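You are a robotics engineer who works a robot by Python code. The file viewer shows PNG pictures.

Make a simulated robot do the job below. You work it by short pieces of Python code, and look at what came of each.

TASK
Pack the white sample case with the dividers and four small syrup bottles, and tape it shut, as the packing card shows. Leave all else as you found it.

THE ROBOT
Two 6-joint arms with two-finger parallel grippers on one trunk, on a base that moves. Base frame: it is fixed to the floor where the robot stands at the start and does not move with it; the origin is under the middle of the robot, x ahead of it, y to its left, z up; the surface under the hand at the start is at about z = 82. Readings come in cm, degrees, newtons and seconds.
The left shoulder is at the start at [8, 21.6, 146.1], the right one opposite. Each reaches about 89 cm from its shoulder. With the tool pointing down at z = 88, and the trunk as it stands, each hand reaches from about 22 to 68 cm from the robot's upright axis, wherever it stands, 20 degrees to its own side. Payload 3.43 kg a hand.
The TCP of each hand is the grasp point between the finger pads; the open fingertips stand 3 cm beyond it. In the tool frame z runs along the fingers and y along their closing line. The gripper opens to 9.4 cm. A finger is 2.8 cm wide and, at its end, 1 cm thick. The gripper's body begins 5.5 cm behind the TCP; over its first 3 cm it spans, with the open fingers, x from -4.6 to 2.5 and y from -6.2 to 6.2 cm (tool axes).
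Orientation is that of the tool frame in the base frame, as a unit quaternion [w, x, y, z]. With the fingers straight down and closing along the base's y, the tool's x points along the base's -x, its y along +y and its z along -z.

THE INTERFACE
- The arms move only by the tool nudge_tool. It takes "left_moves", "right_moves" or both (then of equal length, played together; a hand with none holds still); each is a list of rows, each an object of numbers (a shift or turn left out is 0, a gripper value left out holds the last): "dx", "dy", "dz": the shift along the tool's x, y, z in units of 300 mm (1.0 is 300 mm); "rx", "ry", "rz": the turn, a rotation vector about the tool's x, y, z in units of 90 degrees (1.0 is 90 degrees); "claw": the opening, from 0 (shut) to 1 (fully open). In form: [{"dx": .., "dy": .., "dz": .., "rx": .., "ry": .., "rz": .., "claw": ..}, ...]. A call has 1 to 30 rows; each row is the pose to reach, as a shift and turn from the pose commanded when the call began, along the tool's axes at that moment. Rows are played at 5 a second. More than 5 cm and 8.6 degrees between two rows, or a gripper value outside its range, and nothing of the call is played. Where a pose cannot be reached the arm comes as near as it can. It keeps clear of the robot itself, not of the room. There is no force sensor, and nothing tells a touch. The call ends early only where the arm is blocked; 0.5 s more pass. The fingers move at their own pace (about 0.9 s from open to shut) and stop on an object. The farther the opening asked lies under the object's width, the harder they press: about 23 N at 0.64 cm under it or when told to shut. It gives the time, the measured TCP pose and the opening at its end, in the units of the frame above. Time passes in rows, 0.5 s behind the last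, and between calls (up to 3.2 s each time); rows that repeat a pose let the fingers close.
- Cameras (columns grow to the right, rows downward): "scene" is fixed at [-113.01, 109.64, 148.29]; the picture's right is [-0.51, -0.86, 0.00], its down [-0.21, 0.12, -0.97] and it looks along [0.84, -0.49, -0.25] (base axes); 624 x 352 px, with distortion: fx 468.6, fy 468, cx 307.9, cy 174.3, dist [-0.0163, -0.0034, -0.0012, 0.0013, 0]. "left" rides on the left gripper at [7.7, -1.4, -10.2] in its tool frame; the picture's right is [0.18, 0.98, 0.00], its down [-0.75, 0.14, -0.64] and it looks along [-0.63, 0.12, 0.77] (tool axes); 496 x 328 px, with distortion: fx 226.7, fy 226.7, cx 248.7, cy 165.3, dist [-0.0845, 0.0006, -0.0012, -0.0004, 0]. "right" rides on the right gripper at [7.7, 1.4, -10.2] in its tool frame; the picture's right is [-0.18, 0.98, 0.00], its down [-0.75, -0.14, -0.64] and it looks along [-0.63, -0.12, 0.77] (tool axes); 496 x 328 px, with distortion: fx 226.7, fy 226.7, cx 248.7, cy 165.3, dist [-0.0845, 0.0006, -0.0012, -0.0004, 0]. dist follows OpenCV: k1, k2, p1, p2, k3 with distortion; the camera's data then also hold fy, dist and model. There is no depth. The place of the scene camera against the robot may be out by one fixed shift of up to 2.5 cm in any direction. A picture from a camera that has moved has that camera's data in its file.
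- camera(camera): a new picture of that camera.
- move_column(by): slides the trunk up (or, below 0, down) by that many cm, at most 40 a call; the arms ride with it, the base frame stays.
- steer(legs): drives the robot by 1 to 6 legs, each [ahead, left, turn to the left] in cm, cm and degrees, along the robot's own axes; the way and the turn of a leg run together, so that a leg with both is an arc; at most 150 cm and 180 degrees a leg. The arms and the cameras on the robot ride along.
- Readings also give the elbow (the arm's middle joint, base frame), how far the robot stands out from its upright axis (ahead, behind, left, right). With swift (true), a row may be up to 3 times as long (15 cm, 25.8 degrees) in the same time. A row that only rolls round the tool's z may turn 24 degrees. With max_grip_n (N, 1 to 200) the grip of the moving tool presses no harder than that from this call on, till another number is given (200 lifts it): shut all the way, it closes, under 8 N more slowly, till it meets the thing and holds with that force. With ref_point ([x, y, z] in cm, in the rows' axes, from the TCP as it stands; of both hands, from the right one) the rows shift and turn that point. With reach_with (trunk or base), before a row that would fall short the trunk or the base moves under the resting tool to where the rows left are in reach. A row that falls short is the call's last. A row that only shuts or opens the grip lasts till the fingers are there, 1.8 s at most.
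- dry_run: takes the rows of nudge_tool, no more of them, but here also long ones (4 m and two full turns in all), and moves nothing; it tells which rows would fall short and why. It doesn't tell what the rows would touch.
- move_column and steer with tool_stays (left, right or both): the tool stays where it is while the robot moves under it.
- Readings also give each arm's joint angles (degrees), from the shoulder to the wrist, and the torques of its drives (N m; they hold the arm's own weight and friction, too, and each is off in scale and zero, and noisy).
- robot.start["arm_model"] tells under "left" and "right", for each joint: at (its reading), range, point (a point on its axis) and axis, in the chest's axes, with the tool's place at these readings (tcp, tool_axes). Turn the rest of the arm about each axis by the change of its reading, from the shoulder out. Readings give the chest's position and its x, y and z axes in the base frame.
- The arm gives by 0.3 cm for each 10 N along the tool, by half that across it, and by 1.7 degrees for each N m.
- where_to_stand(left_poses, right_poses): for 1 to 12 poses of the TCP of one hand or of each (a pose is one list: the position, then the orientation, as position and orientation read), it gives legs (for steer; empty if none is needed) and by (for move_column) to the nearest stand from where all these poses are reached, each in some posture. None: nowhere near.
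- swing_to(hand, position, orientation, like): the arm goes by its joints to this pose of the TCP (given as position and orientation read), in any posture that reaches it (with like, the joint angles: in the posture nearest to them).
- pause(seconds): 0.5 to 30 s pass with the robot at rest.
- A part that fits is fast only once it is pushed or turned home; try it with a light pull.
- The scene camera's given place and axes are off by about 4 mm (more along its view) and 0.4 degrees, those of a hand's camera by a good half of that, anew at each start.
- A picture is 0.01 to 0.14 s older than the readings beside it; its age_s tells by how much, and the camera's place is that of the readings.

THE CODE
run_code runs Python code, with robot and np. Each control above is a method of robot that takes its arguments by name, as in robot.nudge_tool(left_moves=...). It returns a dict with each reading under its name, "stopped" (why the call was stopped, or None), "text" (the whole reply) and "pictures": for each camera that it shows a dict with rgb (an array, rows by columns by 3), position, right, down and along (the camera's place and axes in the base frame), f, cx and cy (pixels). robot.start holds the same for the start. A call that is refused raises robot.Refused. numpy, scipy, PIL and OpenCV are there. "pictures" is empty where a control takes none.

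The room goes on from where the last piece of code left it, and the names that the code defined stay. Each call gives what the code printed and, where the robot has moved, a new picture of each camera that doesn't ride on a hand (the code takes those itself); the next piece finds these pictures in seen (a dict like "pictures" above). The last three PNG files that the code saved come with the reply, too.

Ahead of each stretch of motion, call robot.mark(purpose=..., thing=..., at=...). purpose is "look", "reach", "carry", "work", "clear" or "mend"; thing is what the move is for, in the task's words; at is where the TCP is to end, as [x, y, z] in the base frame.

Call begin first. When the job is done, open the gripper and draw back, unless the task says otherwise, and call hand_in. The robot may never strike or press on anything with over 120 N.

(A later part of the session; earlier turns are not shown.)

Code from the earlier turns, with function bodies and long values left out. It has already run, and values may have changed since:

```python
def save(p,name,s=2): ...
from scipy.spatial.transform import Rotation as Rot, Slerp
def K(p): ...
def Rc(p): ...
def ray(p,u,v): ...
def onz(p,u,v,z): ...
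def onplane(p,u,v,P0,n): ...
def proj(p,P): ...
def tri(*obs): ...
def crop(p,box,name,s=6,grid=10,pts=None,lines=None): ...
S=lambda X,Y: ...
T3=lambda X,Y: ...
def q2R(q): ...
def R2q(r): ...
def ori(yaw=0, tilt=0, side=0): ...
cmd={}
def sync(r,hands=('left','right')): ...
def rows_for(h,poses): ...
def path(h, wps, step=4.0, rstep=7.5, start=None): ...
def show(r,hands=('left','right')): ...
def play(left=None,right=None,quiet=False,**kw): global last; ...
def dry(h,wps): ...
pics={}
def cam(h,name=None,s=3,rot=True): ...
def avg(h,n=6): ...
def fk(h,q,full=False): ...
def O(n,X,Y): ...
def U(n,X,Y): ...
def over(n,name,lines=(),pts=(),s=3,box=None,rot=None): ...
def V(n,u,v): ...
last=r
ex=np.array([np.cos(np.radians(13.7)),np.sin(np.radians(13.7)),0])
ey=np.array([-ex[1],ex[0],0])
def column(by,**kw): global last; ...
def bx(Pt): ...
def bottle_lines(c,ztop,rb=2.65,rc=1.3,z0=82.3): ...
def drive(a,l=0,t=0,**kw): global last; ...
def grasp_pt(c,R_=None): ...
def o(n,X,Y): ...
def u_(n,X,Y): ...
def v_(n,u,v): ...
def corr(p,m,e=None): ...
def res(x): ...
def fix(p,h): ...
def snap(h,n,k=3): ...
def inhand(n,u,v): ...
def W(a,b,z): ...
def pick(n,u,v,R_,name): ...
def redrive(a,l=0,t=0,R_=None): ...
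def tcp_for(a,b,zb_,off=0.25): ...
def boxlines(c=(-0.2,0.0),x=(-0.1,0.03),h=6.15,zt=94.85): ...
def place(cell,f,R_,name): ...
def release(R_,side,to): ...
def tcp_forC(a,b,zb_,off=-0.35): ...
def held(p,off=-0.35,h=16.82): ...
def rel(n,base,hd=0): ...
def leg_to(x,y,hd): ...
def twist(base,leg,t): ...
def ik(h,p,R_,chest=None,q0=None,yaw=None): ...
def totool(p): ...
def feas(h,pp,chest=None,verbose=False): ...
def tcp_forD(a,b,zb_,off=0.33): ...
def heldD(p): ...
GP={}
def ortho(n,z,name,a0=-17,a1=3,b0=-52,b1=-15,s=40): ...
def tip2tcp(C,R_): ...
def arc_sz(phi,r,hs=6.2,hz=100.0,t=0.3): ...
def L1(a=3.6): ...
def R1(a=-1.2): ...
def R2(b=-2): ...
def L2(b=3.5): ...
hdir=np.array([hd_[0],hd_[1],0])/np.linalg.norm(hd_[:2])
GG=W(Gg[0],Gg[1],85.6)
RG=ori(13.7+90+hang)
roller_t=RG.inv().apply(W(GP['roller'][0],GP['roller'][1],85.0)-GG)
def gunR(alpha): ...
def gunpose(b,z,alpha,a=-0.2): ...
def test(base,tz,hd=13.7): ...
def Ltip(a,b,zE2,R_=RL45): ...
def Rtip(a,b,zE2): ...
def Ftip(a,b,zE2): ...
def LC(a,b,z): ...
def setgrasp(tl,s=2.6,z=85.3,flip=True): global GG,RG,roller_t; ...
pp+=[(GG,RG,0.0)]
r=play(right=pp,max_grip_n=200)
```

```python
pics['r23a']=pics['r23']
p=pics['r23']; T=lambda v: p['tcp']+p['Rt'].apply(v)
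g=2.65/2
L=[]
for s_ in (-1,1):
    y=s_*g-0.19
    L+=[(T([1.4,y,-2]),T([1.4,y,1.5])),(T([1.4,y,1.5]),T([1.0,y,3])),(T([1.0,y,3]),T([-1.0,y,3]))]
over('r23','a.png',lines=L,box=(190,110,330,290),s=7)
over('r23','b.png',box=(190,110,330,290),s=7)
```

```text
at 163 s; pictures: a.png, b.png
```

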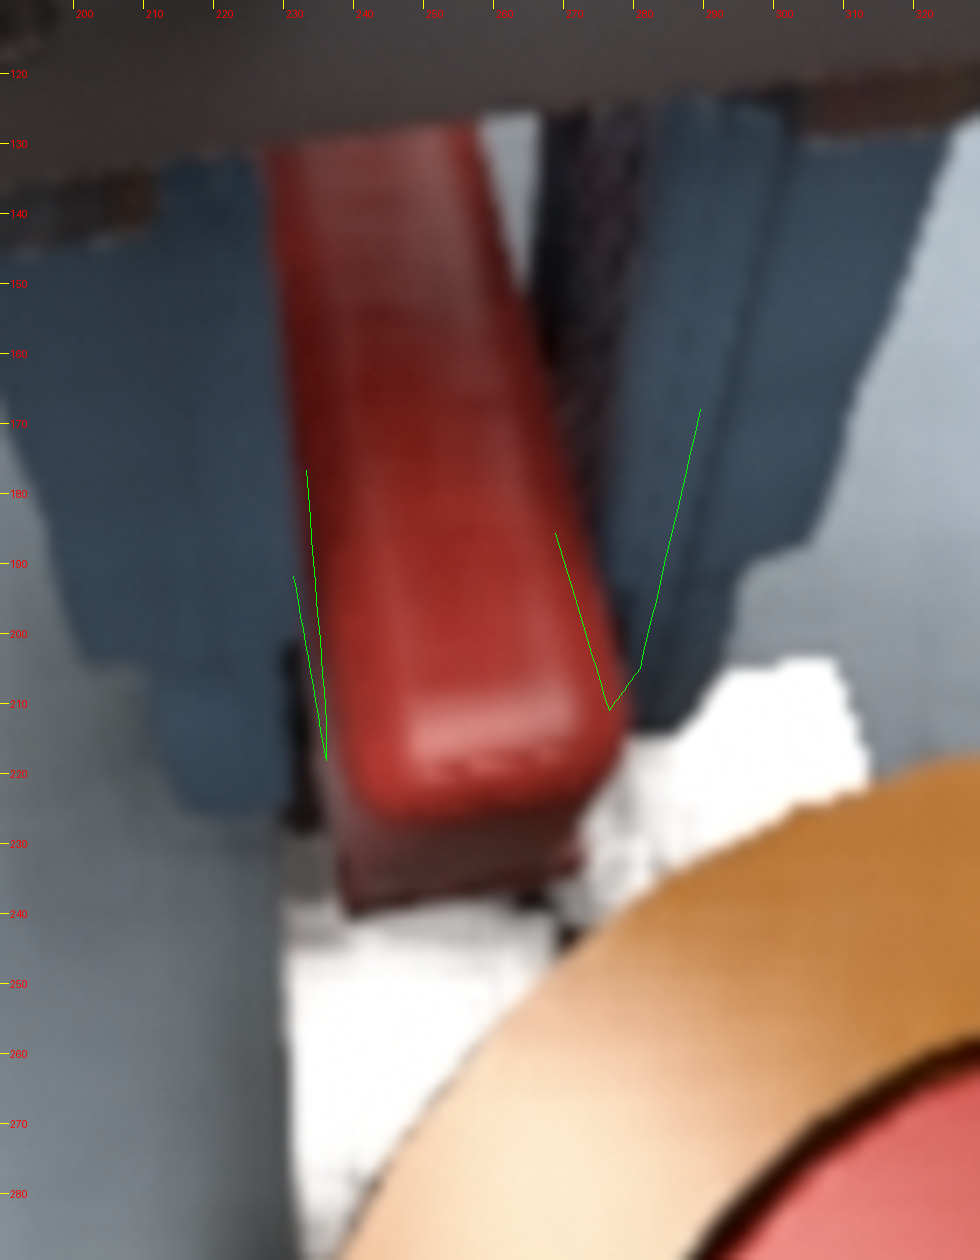

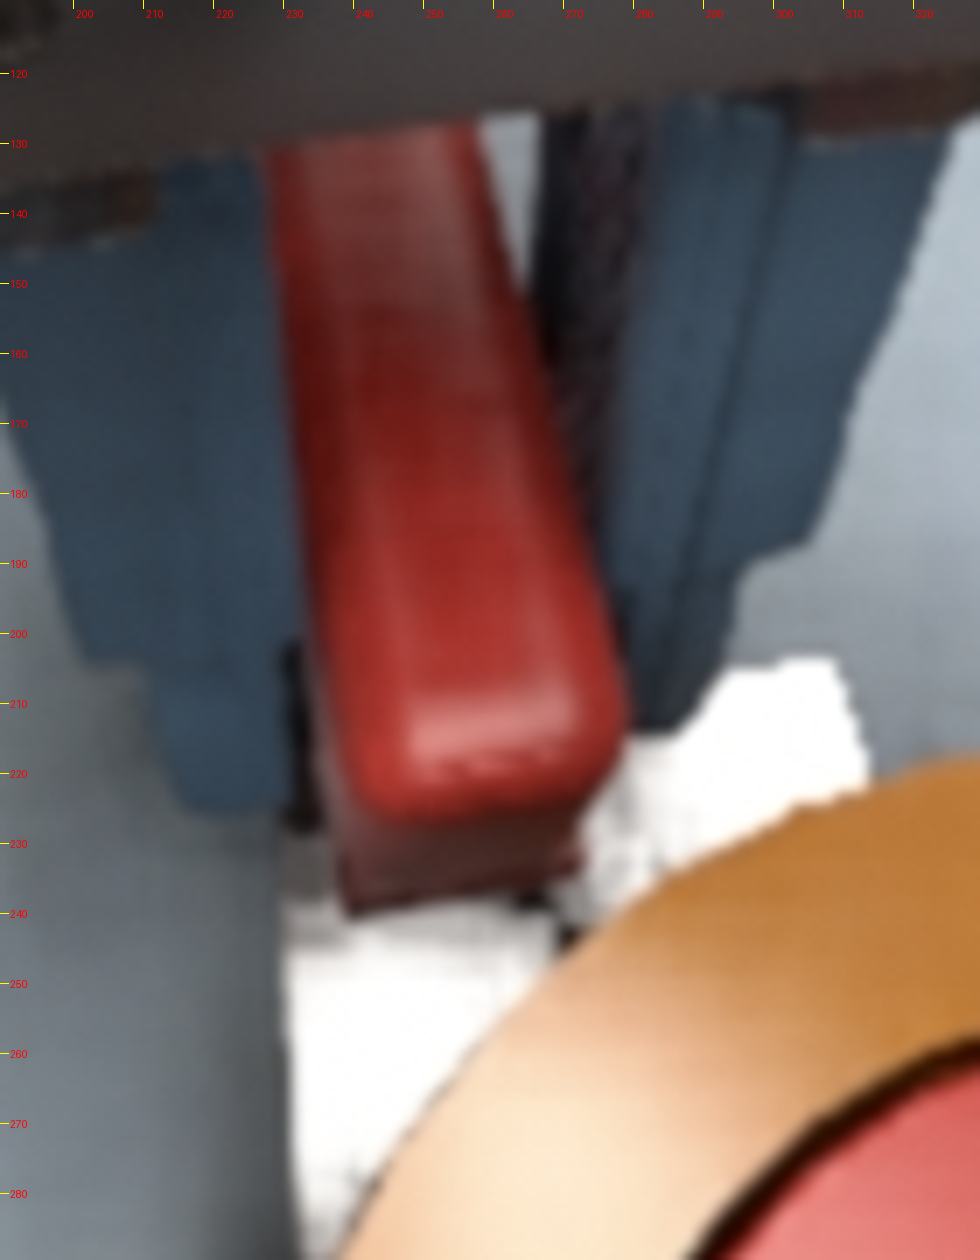

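```python
r=robot.camera(camera='right'); print(r['text'])
snap('right','r24')
def circ(c,r_,n1,n2,k=36):
    P=[c+r_*(np.cos(t)*n1+np.sin(t)*n2) for t in np.linspace(0,2*np.pi,k+1)]
    return [(P[i],P[i+1]) for i in range(k)]
def gunlines():
    L=circ(W(*GP['roll']),5.4,ex,ey)+circ(W(*GP['roll']),3.8,ex,ey)
    n=np.array([-hdir[1],hdir[0],0])
    for s_ in (-1,1):
        L.append((W(*(GP['hroot']+s_*n*1.0)),W(*(GP['hend']+s_*n*1.0))))
    return L
over('r24','a.png',lines=gunlines())
```

```text
taken
at 163 s; pictures: r24.png, a.png
```

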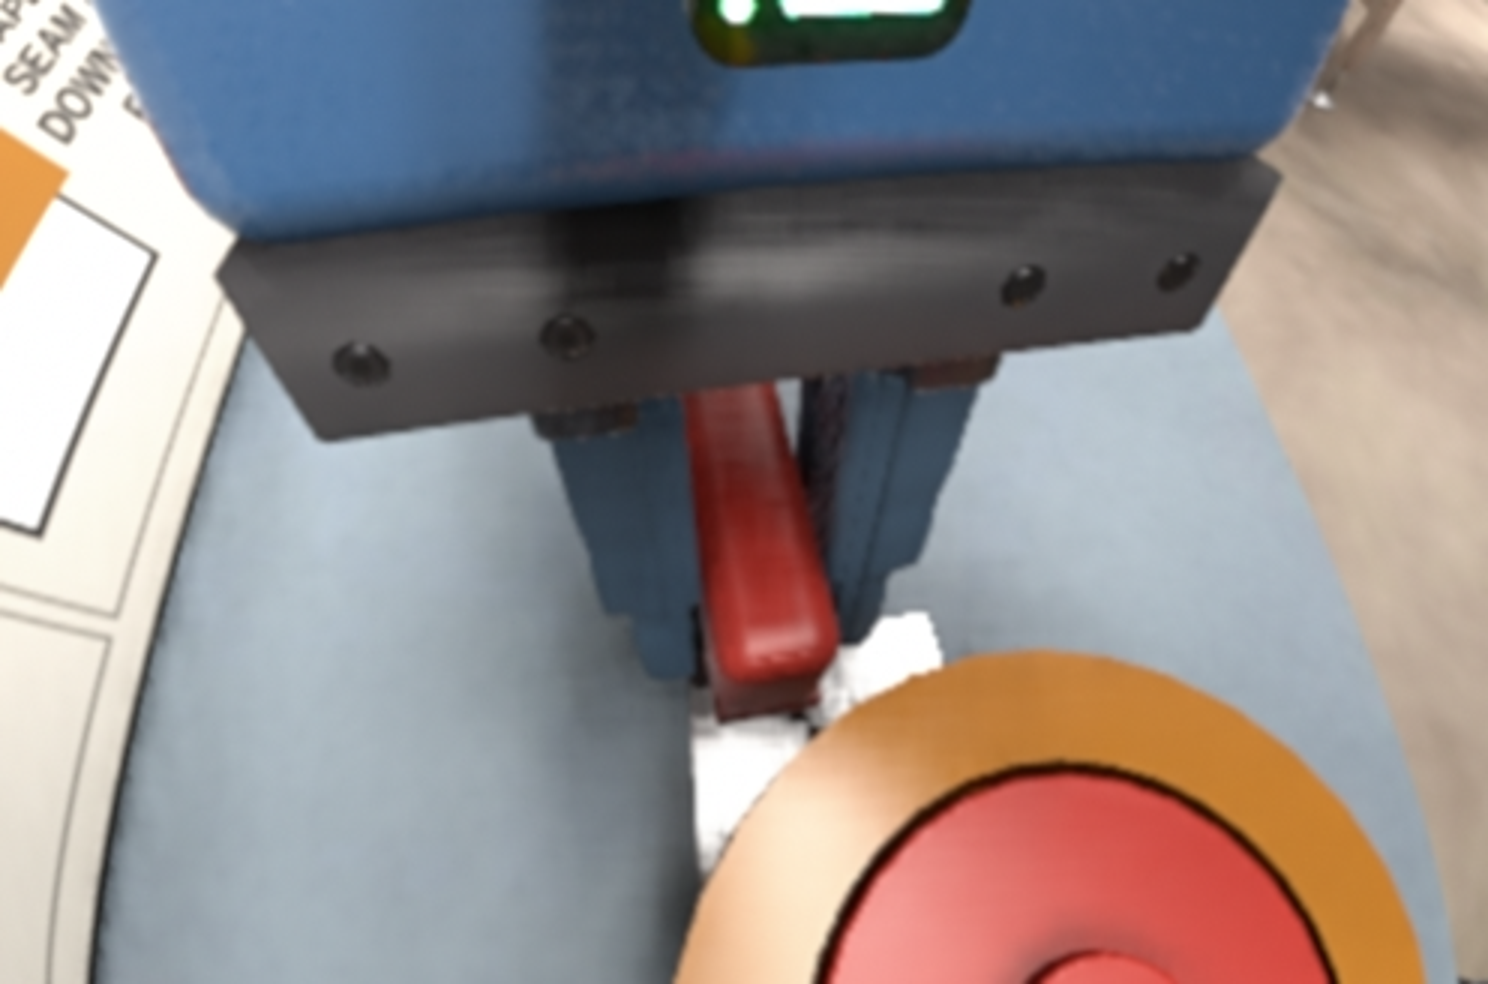

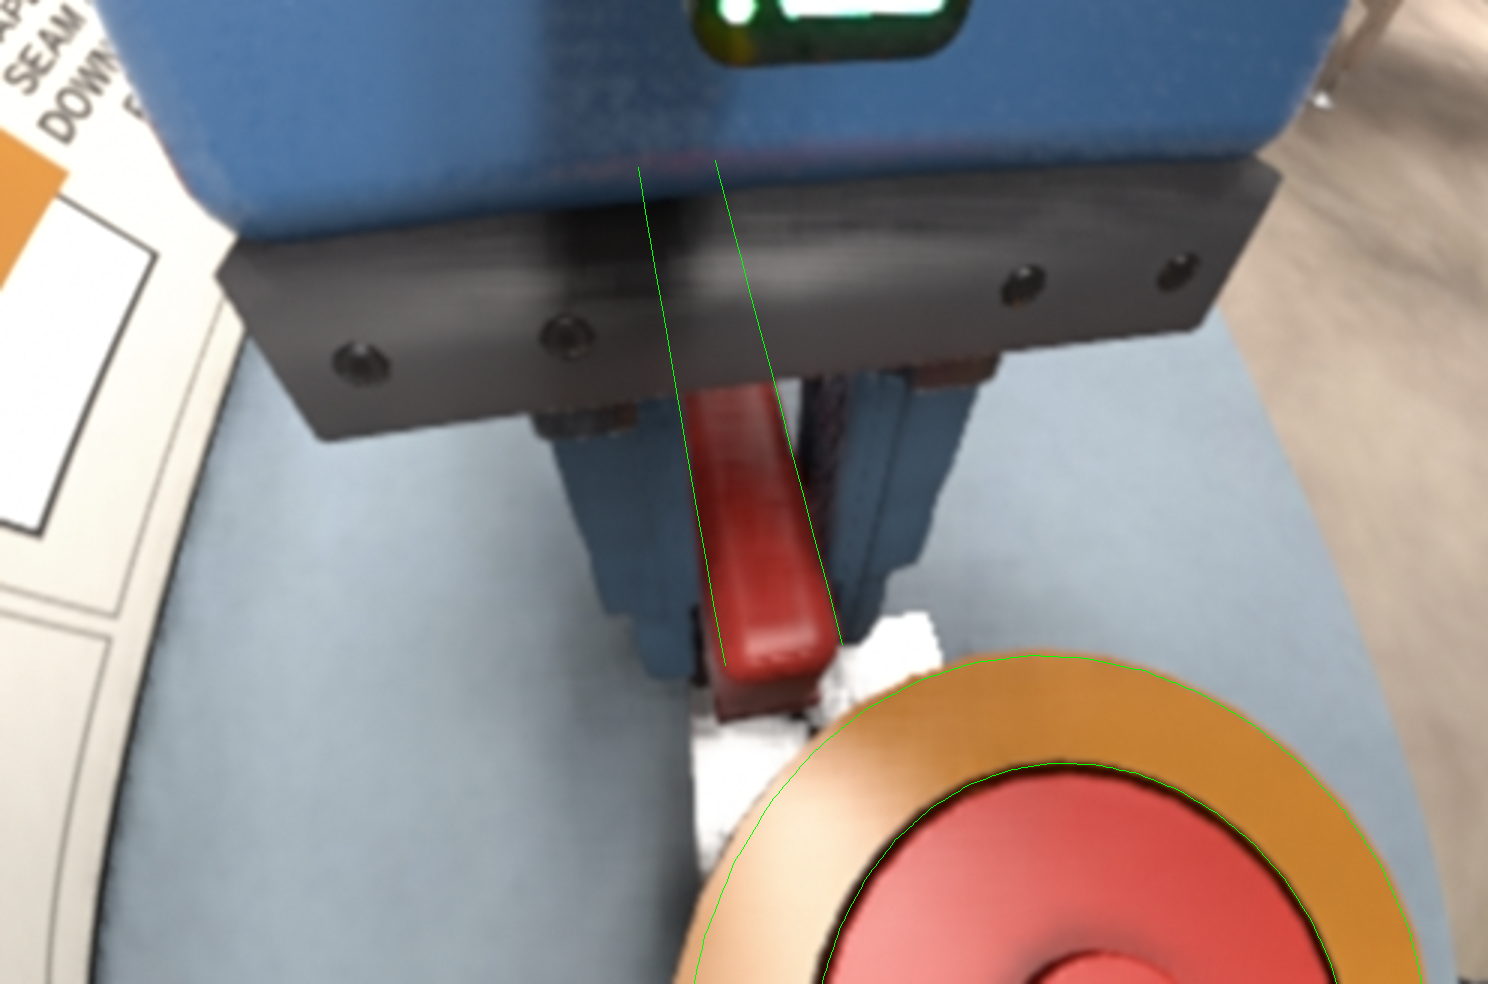

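```python
p=pics['r24']
def tool(P): return p['Rt'].inv().apply(np.array(P)-p['tcp'])
def rot_px(v): 
    u=proj(p,p['tcp']+p['Rt'].apply(v))[0]; return np.round([495-u[0],327-u[1]],1)
for z in (-2,-1,0,0.5,1,2,3): print(z,rot_px([-1.4,-1.5,z]),rot_px([1.4,-1.5,z]),rot_px([2.6,-1.5,z]),'left',rot_px([1.4,1.13,z]),rot_px([2.6,1.13,z]))
print(tool(W(*GP['hroot'])),tool(W(*GP['hend'])))
over('r24','a.png',box=(215,195,300,260),s=14)
```

```text
-2 [273.5 128.3] [289.3 168. ] [297.7 189.4] left [233.4 176.7] [237.7 199.5]
-1 [272.  141.3] [286.5 180.4] [294.  201.1] left [234.3 188.8] [238.4 210.8]
0 [270.7 152.9] [283.9 191.2] [290.8 211.2] left [235.2 199.4] [239.1 220.4]
0.5 [270.  158.3] [282.8 196.1] [289.3 215.7] left [235.6 204.1] [239.3 224.7]
1 [269.4 163.3] [281.7 200.7] [288.  219.9] left [235.9 208.6] [239.6 228.8]
2 [268.3 172.7] [279.7 209.1] [285.5 227.6] left [236.6 216.7] [240.1 236.1]
3 [267.3 181.2] [278.  216.6] [283.3 234.4] left [237.2 223.9] [240.5 242.5]
[2.59 0.03 0.18] [-9.96  0.05 -2.44]
at 163 s; pictures: a.png
```

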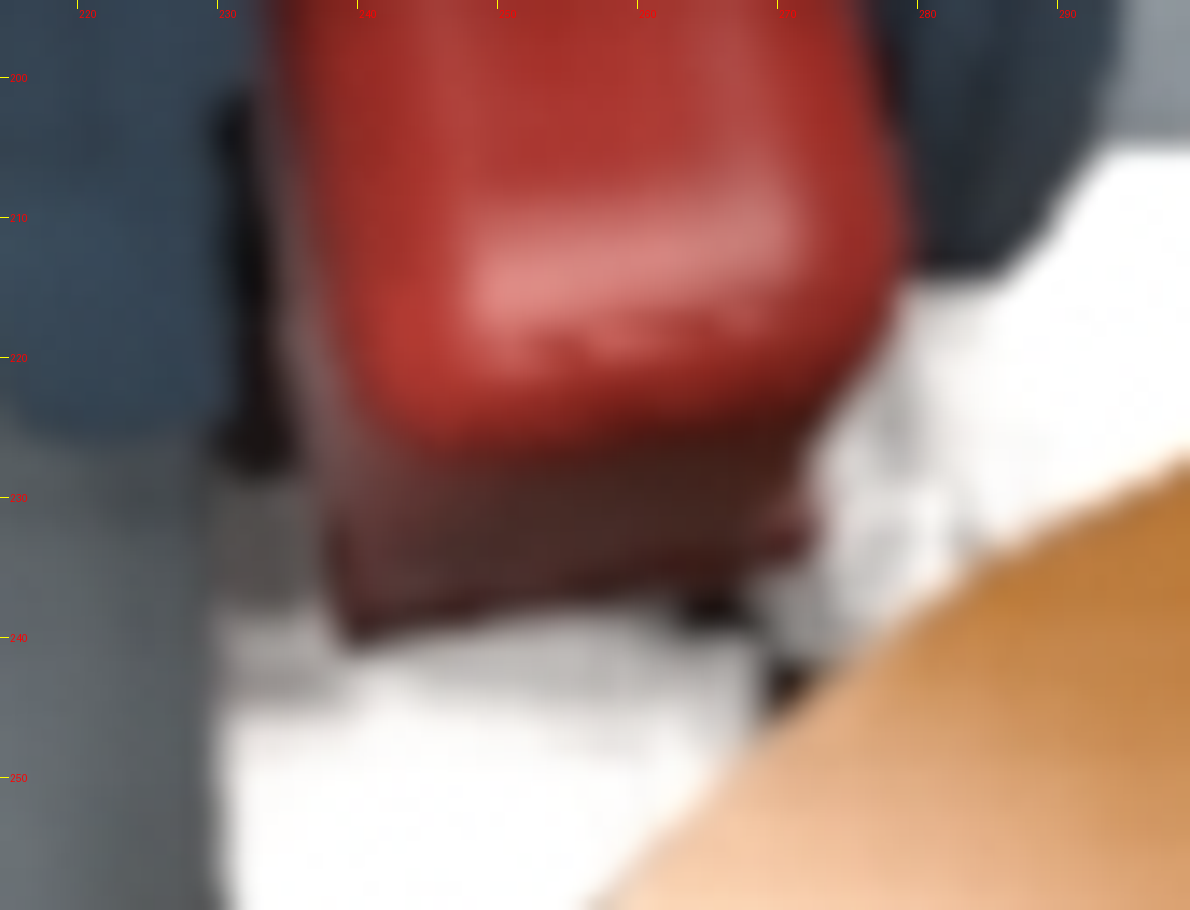

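```python
robot.mark(purpose='carry',thing='tape gun',at=(GG+[0,0,7]).round(1).tolist())
pp=path('right',[(GG+[0,0,1.0],RG,None,0.6),(GG+[0,0,7],RG,None,2.0)])
r=play(right=pp)
snap('right','r25')
def gunlines_t(p):
    # gun model carried by the hand
    F=lambda P: p['tcp']+p['Rt'].apply(RG.inv().apply(P-GG))
    return [(F(a),F(b)) for a,b in gunlines()]
over('r25','a.png',lines=gunlines_t(pics['r25']))
pics['s12']=avg('scene',6); over('s12','b.png',box=(290,130,400,220),s=10,lines=gunlines_t(pics['r25']))
```

```text
t 164.2 stopped None
right [62.69, -23.33, 92.86] gap 2.65 err [0.06 0.03 0.06] [-0.48 -0.08 -0.12] 
   q [25.0, 18.4, 0.0, 80.3, 9.9, -105.0, 58.3] tq [-1.65, 16.26, -0.8, 8.08, 0.1, -0.2, 0.2]
at 164 s; pictures: scene, r25.png, a.png, b.png
```

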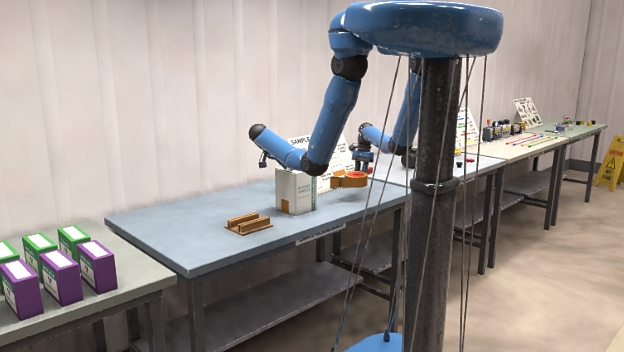

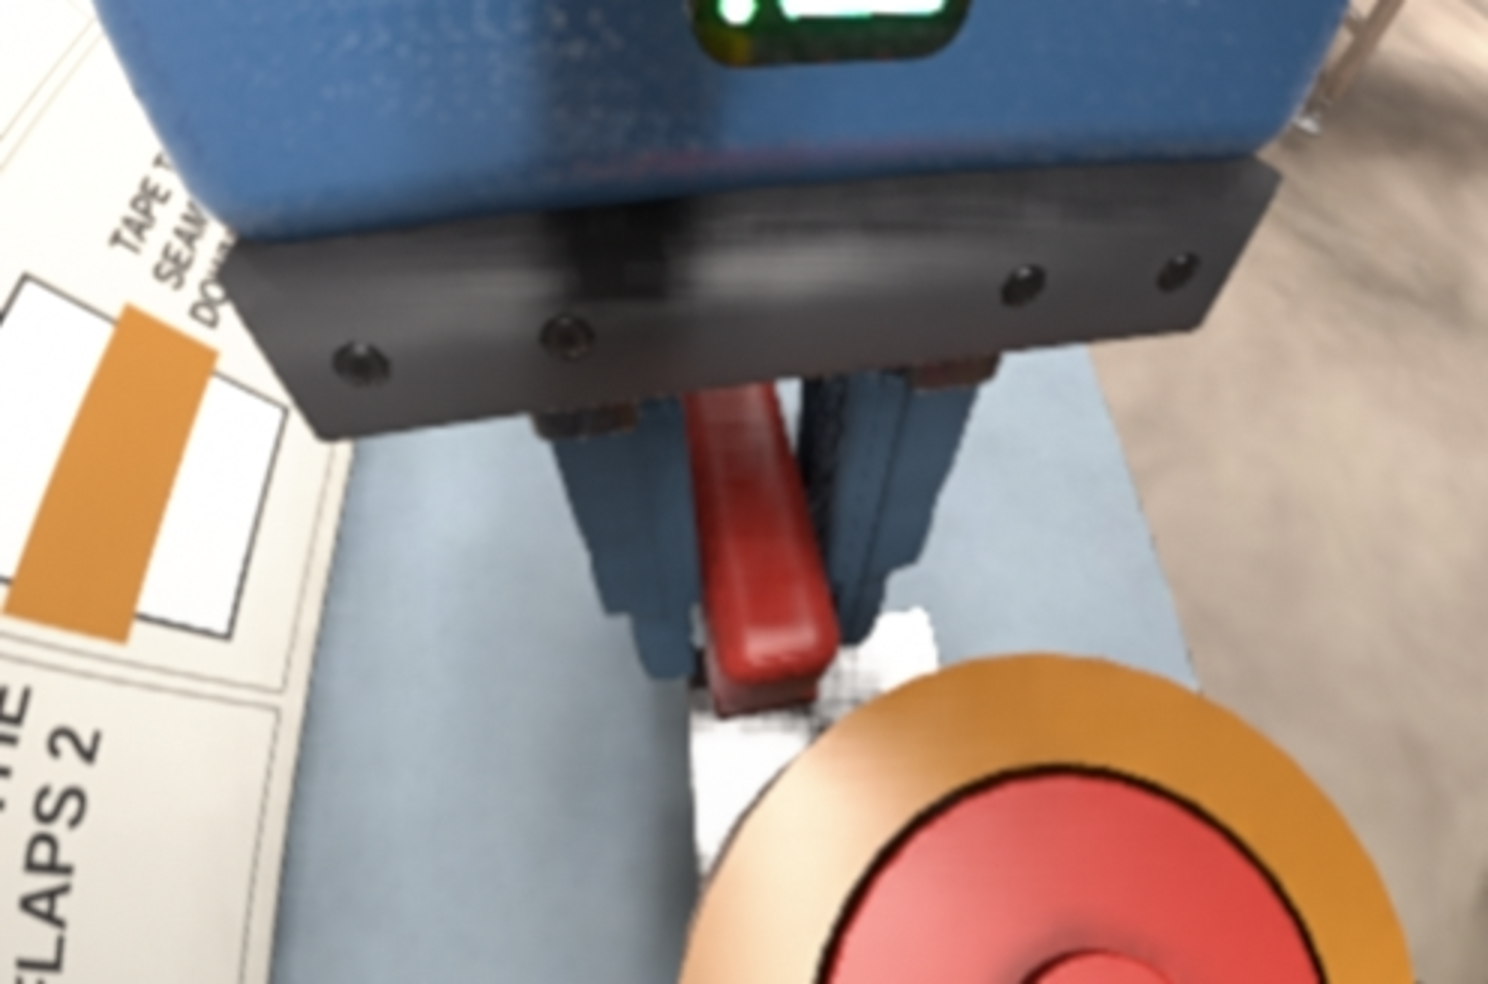

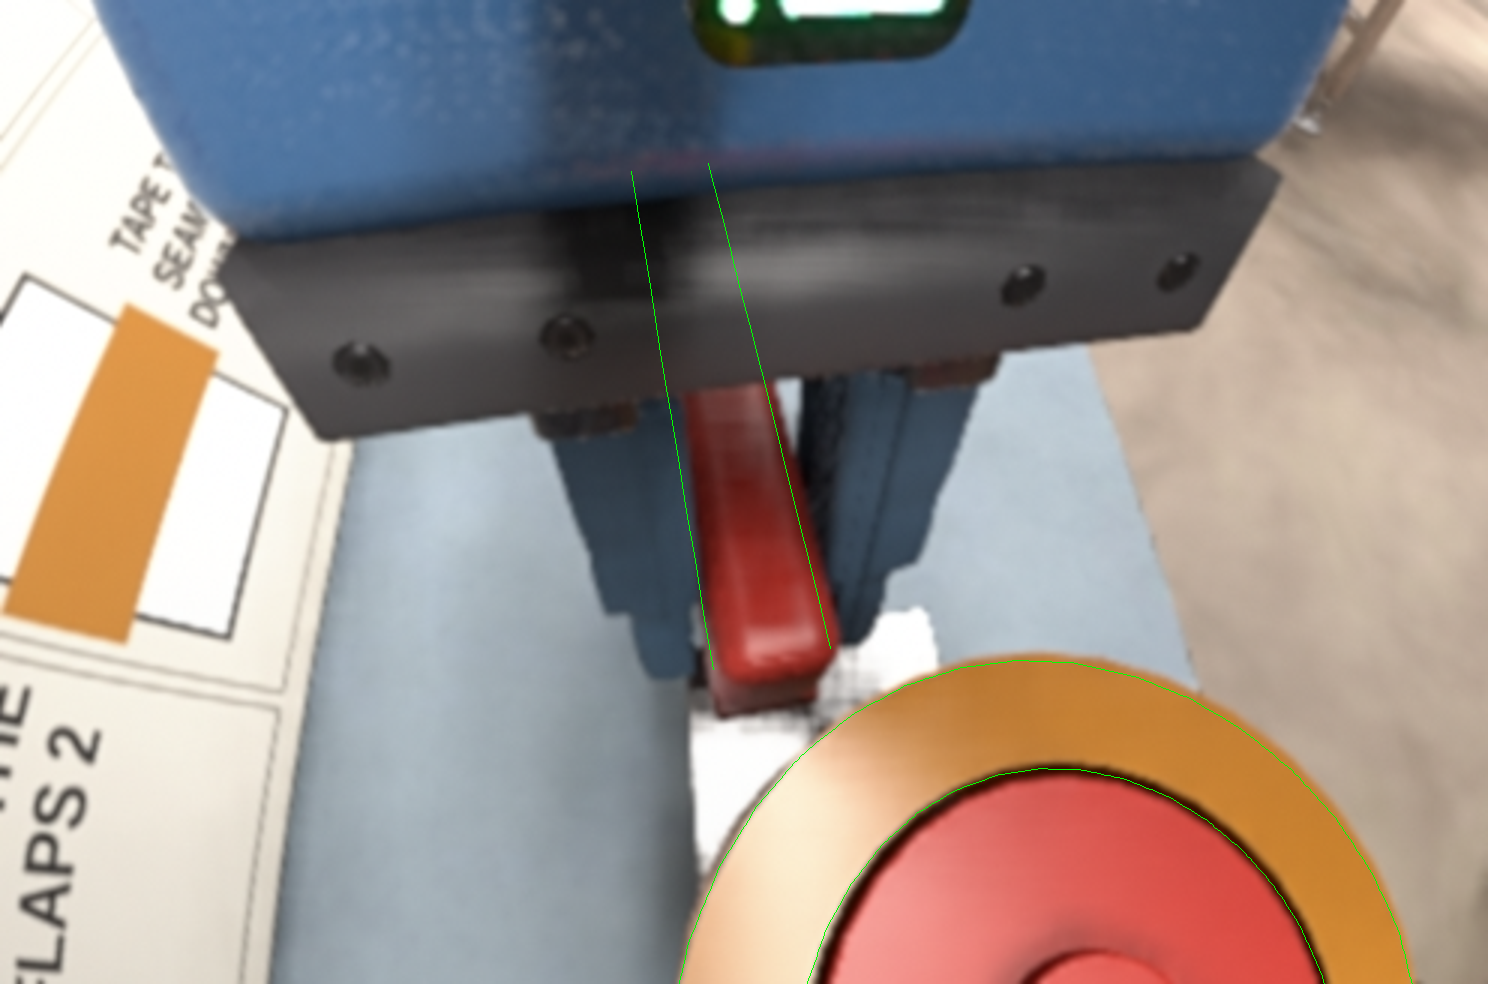

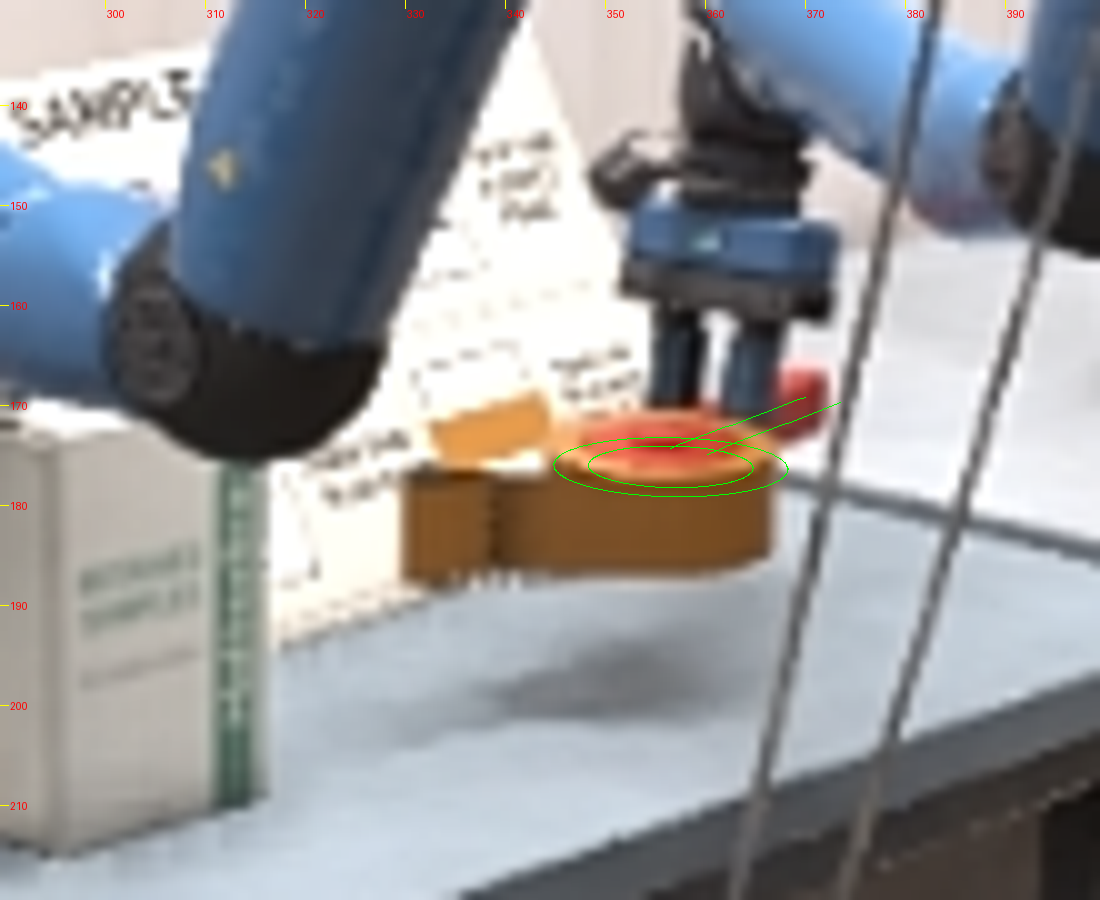

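```python
def gunpts():
    # outline points of the gun in the tool frame
    P=[]
    for z in (82.2,87.4):
        for t in np.linspace(0,2*np.pi,13)[:-1]:
            P.append(W(GP['roll'][0]+5.4*np.cos(t),GP['roll'][1]+5.4*np.sin(t),z))
            P.append(W(GP['roller'][0]+1.2*np.cos(t),GP['roller'][1]+1.2*np.sin(t),z))
        P.append(W(GP['bladetip'][0],GP['bladetip'][1],z)); P.append(W(GP['hend'][0],GP['hend'][1],z))
    return RG.inv().apply(np.array(P)-GG)
GPT=gunpts()
def rpath(wps,start=None,rstep=7.5):
    # wps: (roller position, R, step): the roller moves in a straight line
    p0,R0=start if start is not None else cmd['right']; c0=p0+R0.apply(roller_t); out=[]
    for c1,R1,st in wps:
        rv=(R0.inv()*R1).as_rotvec(); 
        dt=np.linalg.norm((c1-R1.apply(roller_t))-(c0-R0.apply(roller_t)))
        n=max(1,int(np.ceil(max(np.linalg.norm(c1-c0)/st,dt/4.2,np.degrees(np.linalg.norm(rv))/rstep)-1e-6)))
        for i in range(1,n+1):
            t=i/n; R_=R0*Rot.from_rotvec(rv*t); out.append((c0+(c1-c0)*t-R_.apply(roller_t),R_,None))
        c0,R0=c1,R1
    return out
def RW(b,z,al,st=1.0,a=-0.2): return (W(a,b,z),gunR(al),st)
pp=rpath([RW(-12,95.5,112,3)])
qs=feas('right',pp)
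for p_,R_,c in pp:
    G=np.array([bx(x) for x in p_+R_.apply(GPT)]); print(bx(p_).round(1),'gun min z %.1f max ey %.1f ex %.1f..%.1f'%(G[:,2].min(),G[:,1].max(),G[:,0].min(),G[:,0].max()),'cam',bx(p_+R_.apply([7.7,1.4,-10.2])).round(1))
print(robot.dry_run(right_moves=rows_for('right',pp))['text'])
```

```text
right 15 rows; max err 0.0 at 0 max dq [2.27 2.75 0.   5.08 1.35 7.56 3.86] 
  min [  -6.39  -14.7     0.     84.59   -6.44 -102.57   19.41] 
  max [ 23.1   17.3    0.   126.83   8.96 -34.01  55.91]
[ -2.7 -38.6  94.2] gun min z 89.2 max ey -17.8 ex -12.8..-0.2 cam [ -3.5 -32.3 105.4]
[ -1.5 -37.8  95.8] gun min z 89.3 max ey -17.2 ex -12.0..1.8 cam [ -3.8 -31.  106.4]
[ -0.5 -37.   97.4] gun min z 89.5 max ey -16.6 ex -11.2..3.6 cam [ -4.1 -29.7 107.3]
[  0.4 -36.   99. ] gun min z 89.8 max ey -16.0 ex -10.4..5.1 cam [ -4.6 -28.3 108.1]
[  1.1 -34.8 100.6] gun min z 90.2 max ey -15.4 ex -9.6..6.4 cam [ -5.1 -27.  108.8]
[  1.7 -33.6 102.3] gun min z 90.5 max ey -14.9 ex -8.8..7.3 cam [ -5.7 -25.7 109.3]
[  2.  -32.2 103.9] gun min z 90.8 max ey -14.3 ex -8.1..8.0 cam [ -6.4 -24.5 109.7]
[  2.2 -30.8 105.5] gun min z 91.2 max ey -13.8 ex -7.3..8.4 cam [ -7.2 -23.3 110. ]
[  2.2 -29.3 107. ] gun min z 91.5 max ey -13.3 ex -6.6..8.4 cam [ -8.  -22.2 110.1]
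[  2.1 -27.7 108.4] gun min z 92.0 max ey -12.9 ex -5.9..8.1 cam [ -8.8 -21.1 110.2]
[  1.8 -26.1 109.7] gun min z 92.4 max ey -12.4 ex -5.1..7.6 cam [ -9.6 -20.1 110.1]
[  1.3 -24.5 110.8] gun min z 92.9 max ey -12.0 ex -4.4..6.7 cam [-10.4 -19.2 109.8]
[  0.7 -22.9 111.9] gun min z 93.3 max ey -11.6 ex -3.8..5.6 cam [-11.2 -18.4 109.5]
[ -0.1 -21.3 112.7] gun min z 93.8 max ey -11.2 ex -3.2..4.2 cam [-11.9 -17.7 109. ]
[ -1.  -19.7 113.5] gun min z 94.3 max ey -10.8 ex -2.6..2.6 cam [-12.6 -17.1 108.5]
every row is in reach
at 164 s; pictures: scene
```

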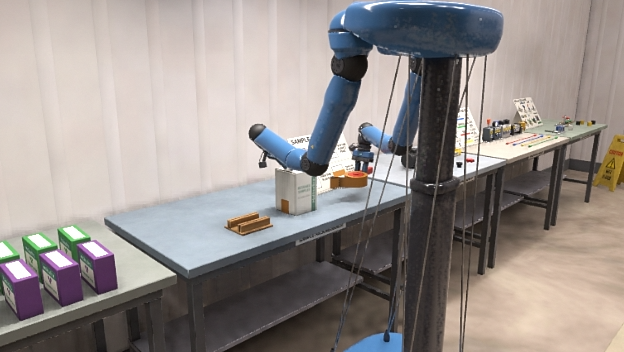

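```python
pp=rpath([RW(-10.4,93.6,110,3)])
robot.mark(purpose='carry',thing='tape gun',at=pp[-1][0].round(1).tolist())
r=play(right=pp)
def rollernow(r=None):
    r=r or last
    return bx(np.array(r['right_position'])+q2R(r['right_orientation']).apply(roller_t))
print(rollernow())
tq0=np.array(last['right_joint torques']); print(last['left_joint torques'],last['left_position'],last['chest position'] if 'chest position' in last else '')
snap('right','r26'); snap('left','l47')
pics['s13']=avg('scene',6); over('s13','b.png',box=(240,90,380,220),s=8)
```

```text
t 167.7 stopped None
right [60.37, -1.39, 111.7] gap 2.65 err [-0.01  0.15 -0.12] [-0.14  0.2   0.11] 
   q [-11.9, -15.0, 0.0, 124.2, -17.5, -32.6, 28.2] tq [-1.5, 7.74, -0.65, 10.47, -0.74, 2.07, 0.15]
[ -0.26 -10.28  93.47]
[0.69, 13.12, -0.78, 5.47, -0.42, -0.34, -0.13] [55.83, 20.85, 103.73] [5.15, 1.02, 145.06]
at 168 s; pictures: scene, r26.png, l47.png, b.png
```

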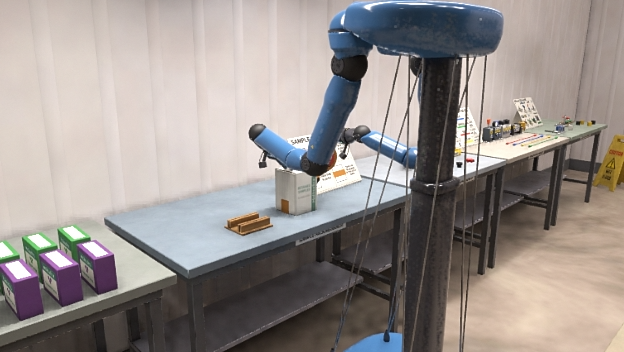

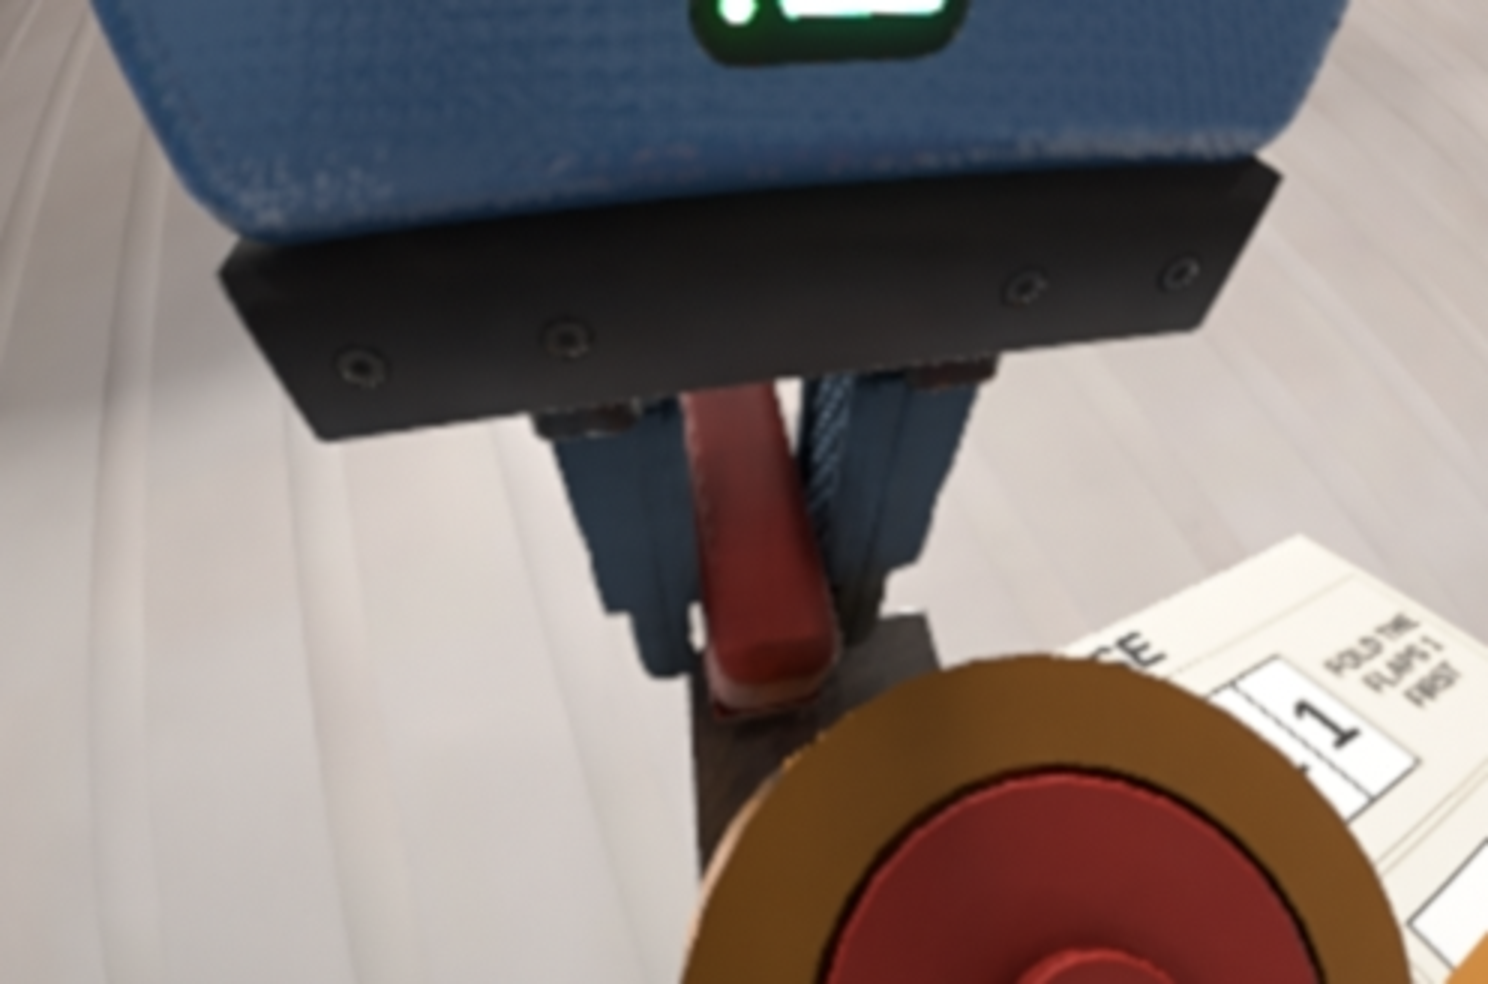

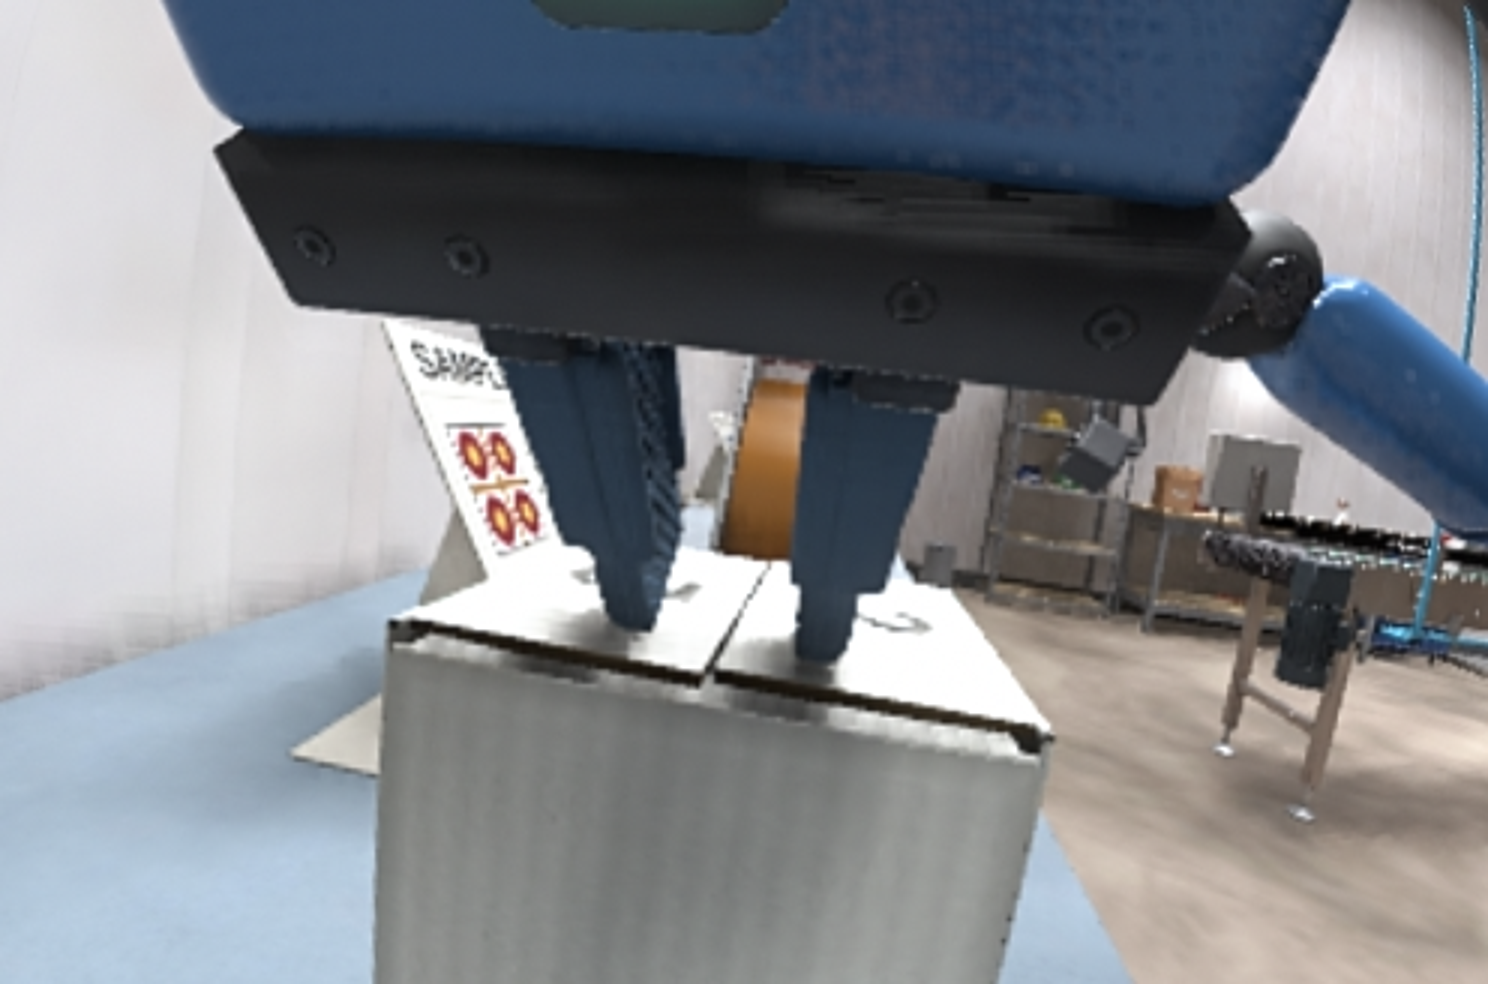

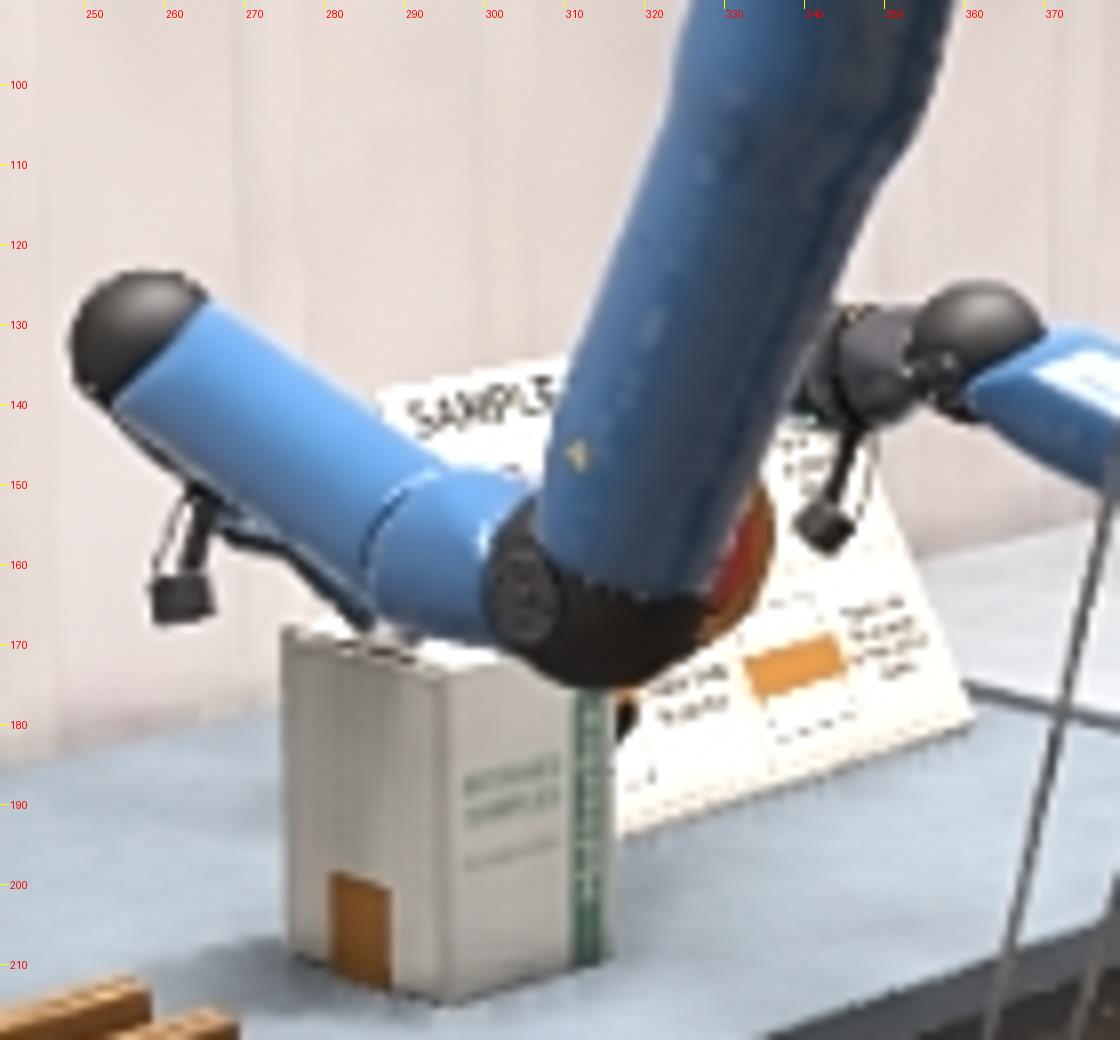

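```python
def gunlines3(r=None):
    r=r or last
    tp=np.array(r['right_position']); Rt=q2R(r['right_orientation'])
    F=lambda P: tp+Rt.apply(RG.inv().apply(P-GG))
    L=[]
    for z,col in ((82.6,(0,255,0)),(87.4,(255,0,255))):
        for a,b in circ(W(GP['roll'][0],GP['roll'][1],z),5.4,ex,ey,24)+circ(W(GP['roller'][0],GP['roller'][1],z),1.2,ex,ey,10): L.append((F(a),F(b),col))
        L.append((F(W(GP['roller'][0],GP['roller'][1],z)),F(W(GP['bladetip'][0],GP['bladetip'][1],z)),col))
    return L
seam=[(W(-0.2,-6.3,100.7),W(-0.2,5.8,100.7),(0,0,255))]
over('l47','a.png',lines=gunlines3()+seam,box=(200,100,320,240),s=8)
```

```text
at 168 s; pictures: a.png
```

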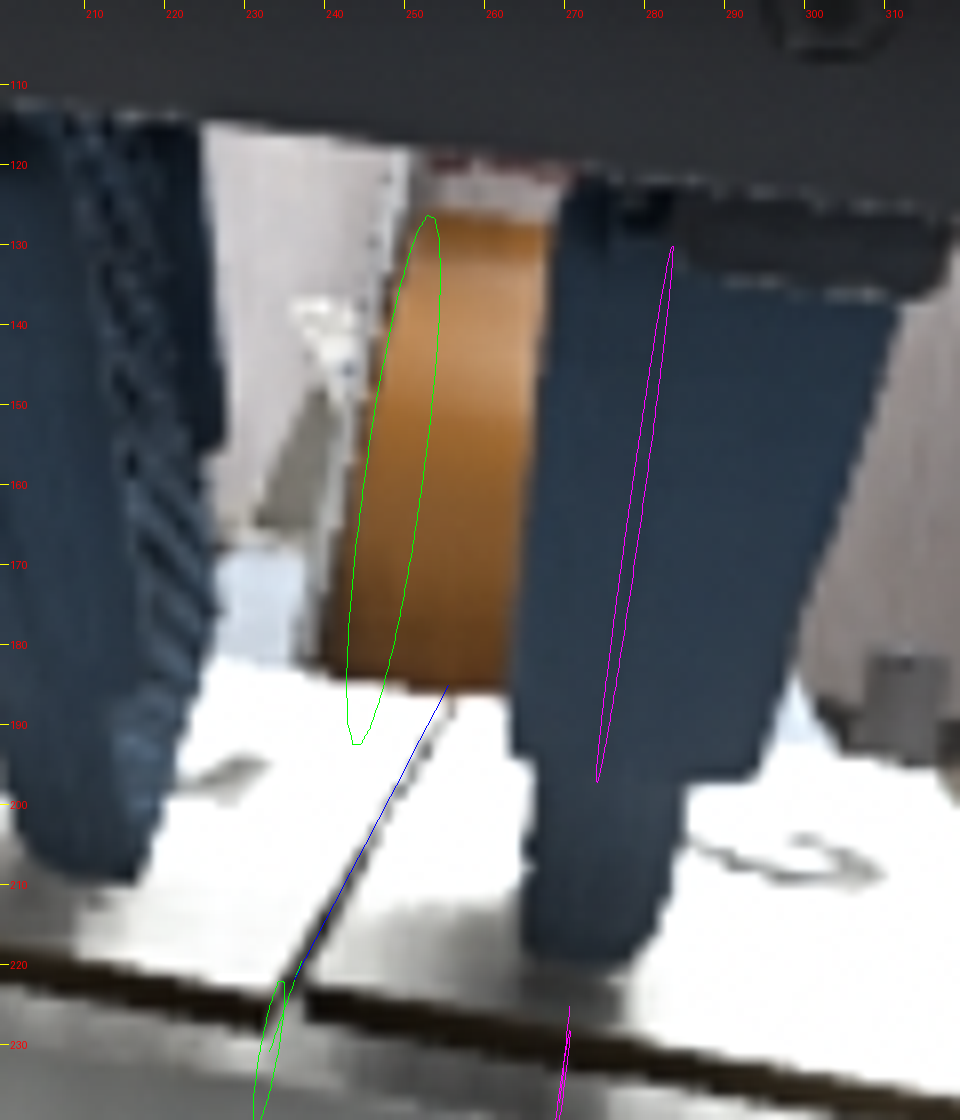

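```python
def rep(tag=''):
    c=bx(cmd['right'][0]+cmd['right'][1].apply(roller_t))
    print(tag,'cmd roller',c.round(2),'meas',rollernow().round(2),'d',(rollernow()-c).round(2),'tq',last['right_joint torques'],'\n   left',last['left_position'],last['left_joint torques'])
pp=rpath([RW(-8.5,93.6,110,1.0),RW(-7.55,93.6,110,0.35)])
robot.mark(purpose='work',thing='tape on the right end of the case',at=pp[-1][0].round(1).tolist())
r=play(right=pp); rep()
snap('left','l48'); over('l48','a.png',lines=gunlines3()+seam,box=(200,100,320,240),s=8)
pics['s14']=avg('scene',6); over('s14','b.png',box=(240,130,360,220),s=8)
```

```text
t 169.0 stopped None
right [59.68, 1.31, 111.74] gap 2.65 err [-0.03  0.08 -0.08] [-0.63 -0.02 -0.03] 
   q [-18.0, -13.7, 0.0, 123.1, -27.8, -34.9, 37.4] tq [-1.29, 8.5, -0.76, 10.45, -0.64, 2.12, 0.31]
 cmd roller [-0.2  -7.55 93.6 ] meas [-0.25 -7.66 93.45] d [-0.05 -0.11 -0.15] tq [-1.29, 8.5, -0.76, 10.45, -0.64, 2.12, 0.31] 
   left [55.83, 20.85, 103.73] [0.5, 13.53, -0.8, 5.04, -0.39, -0.33, -0.17]
at 169 s; pictures: scene, l48.png, a.png, b.png
```

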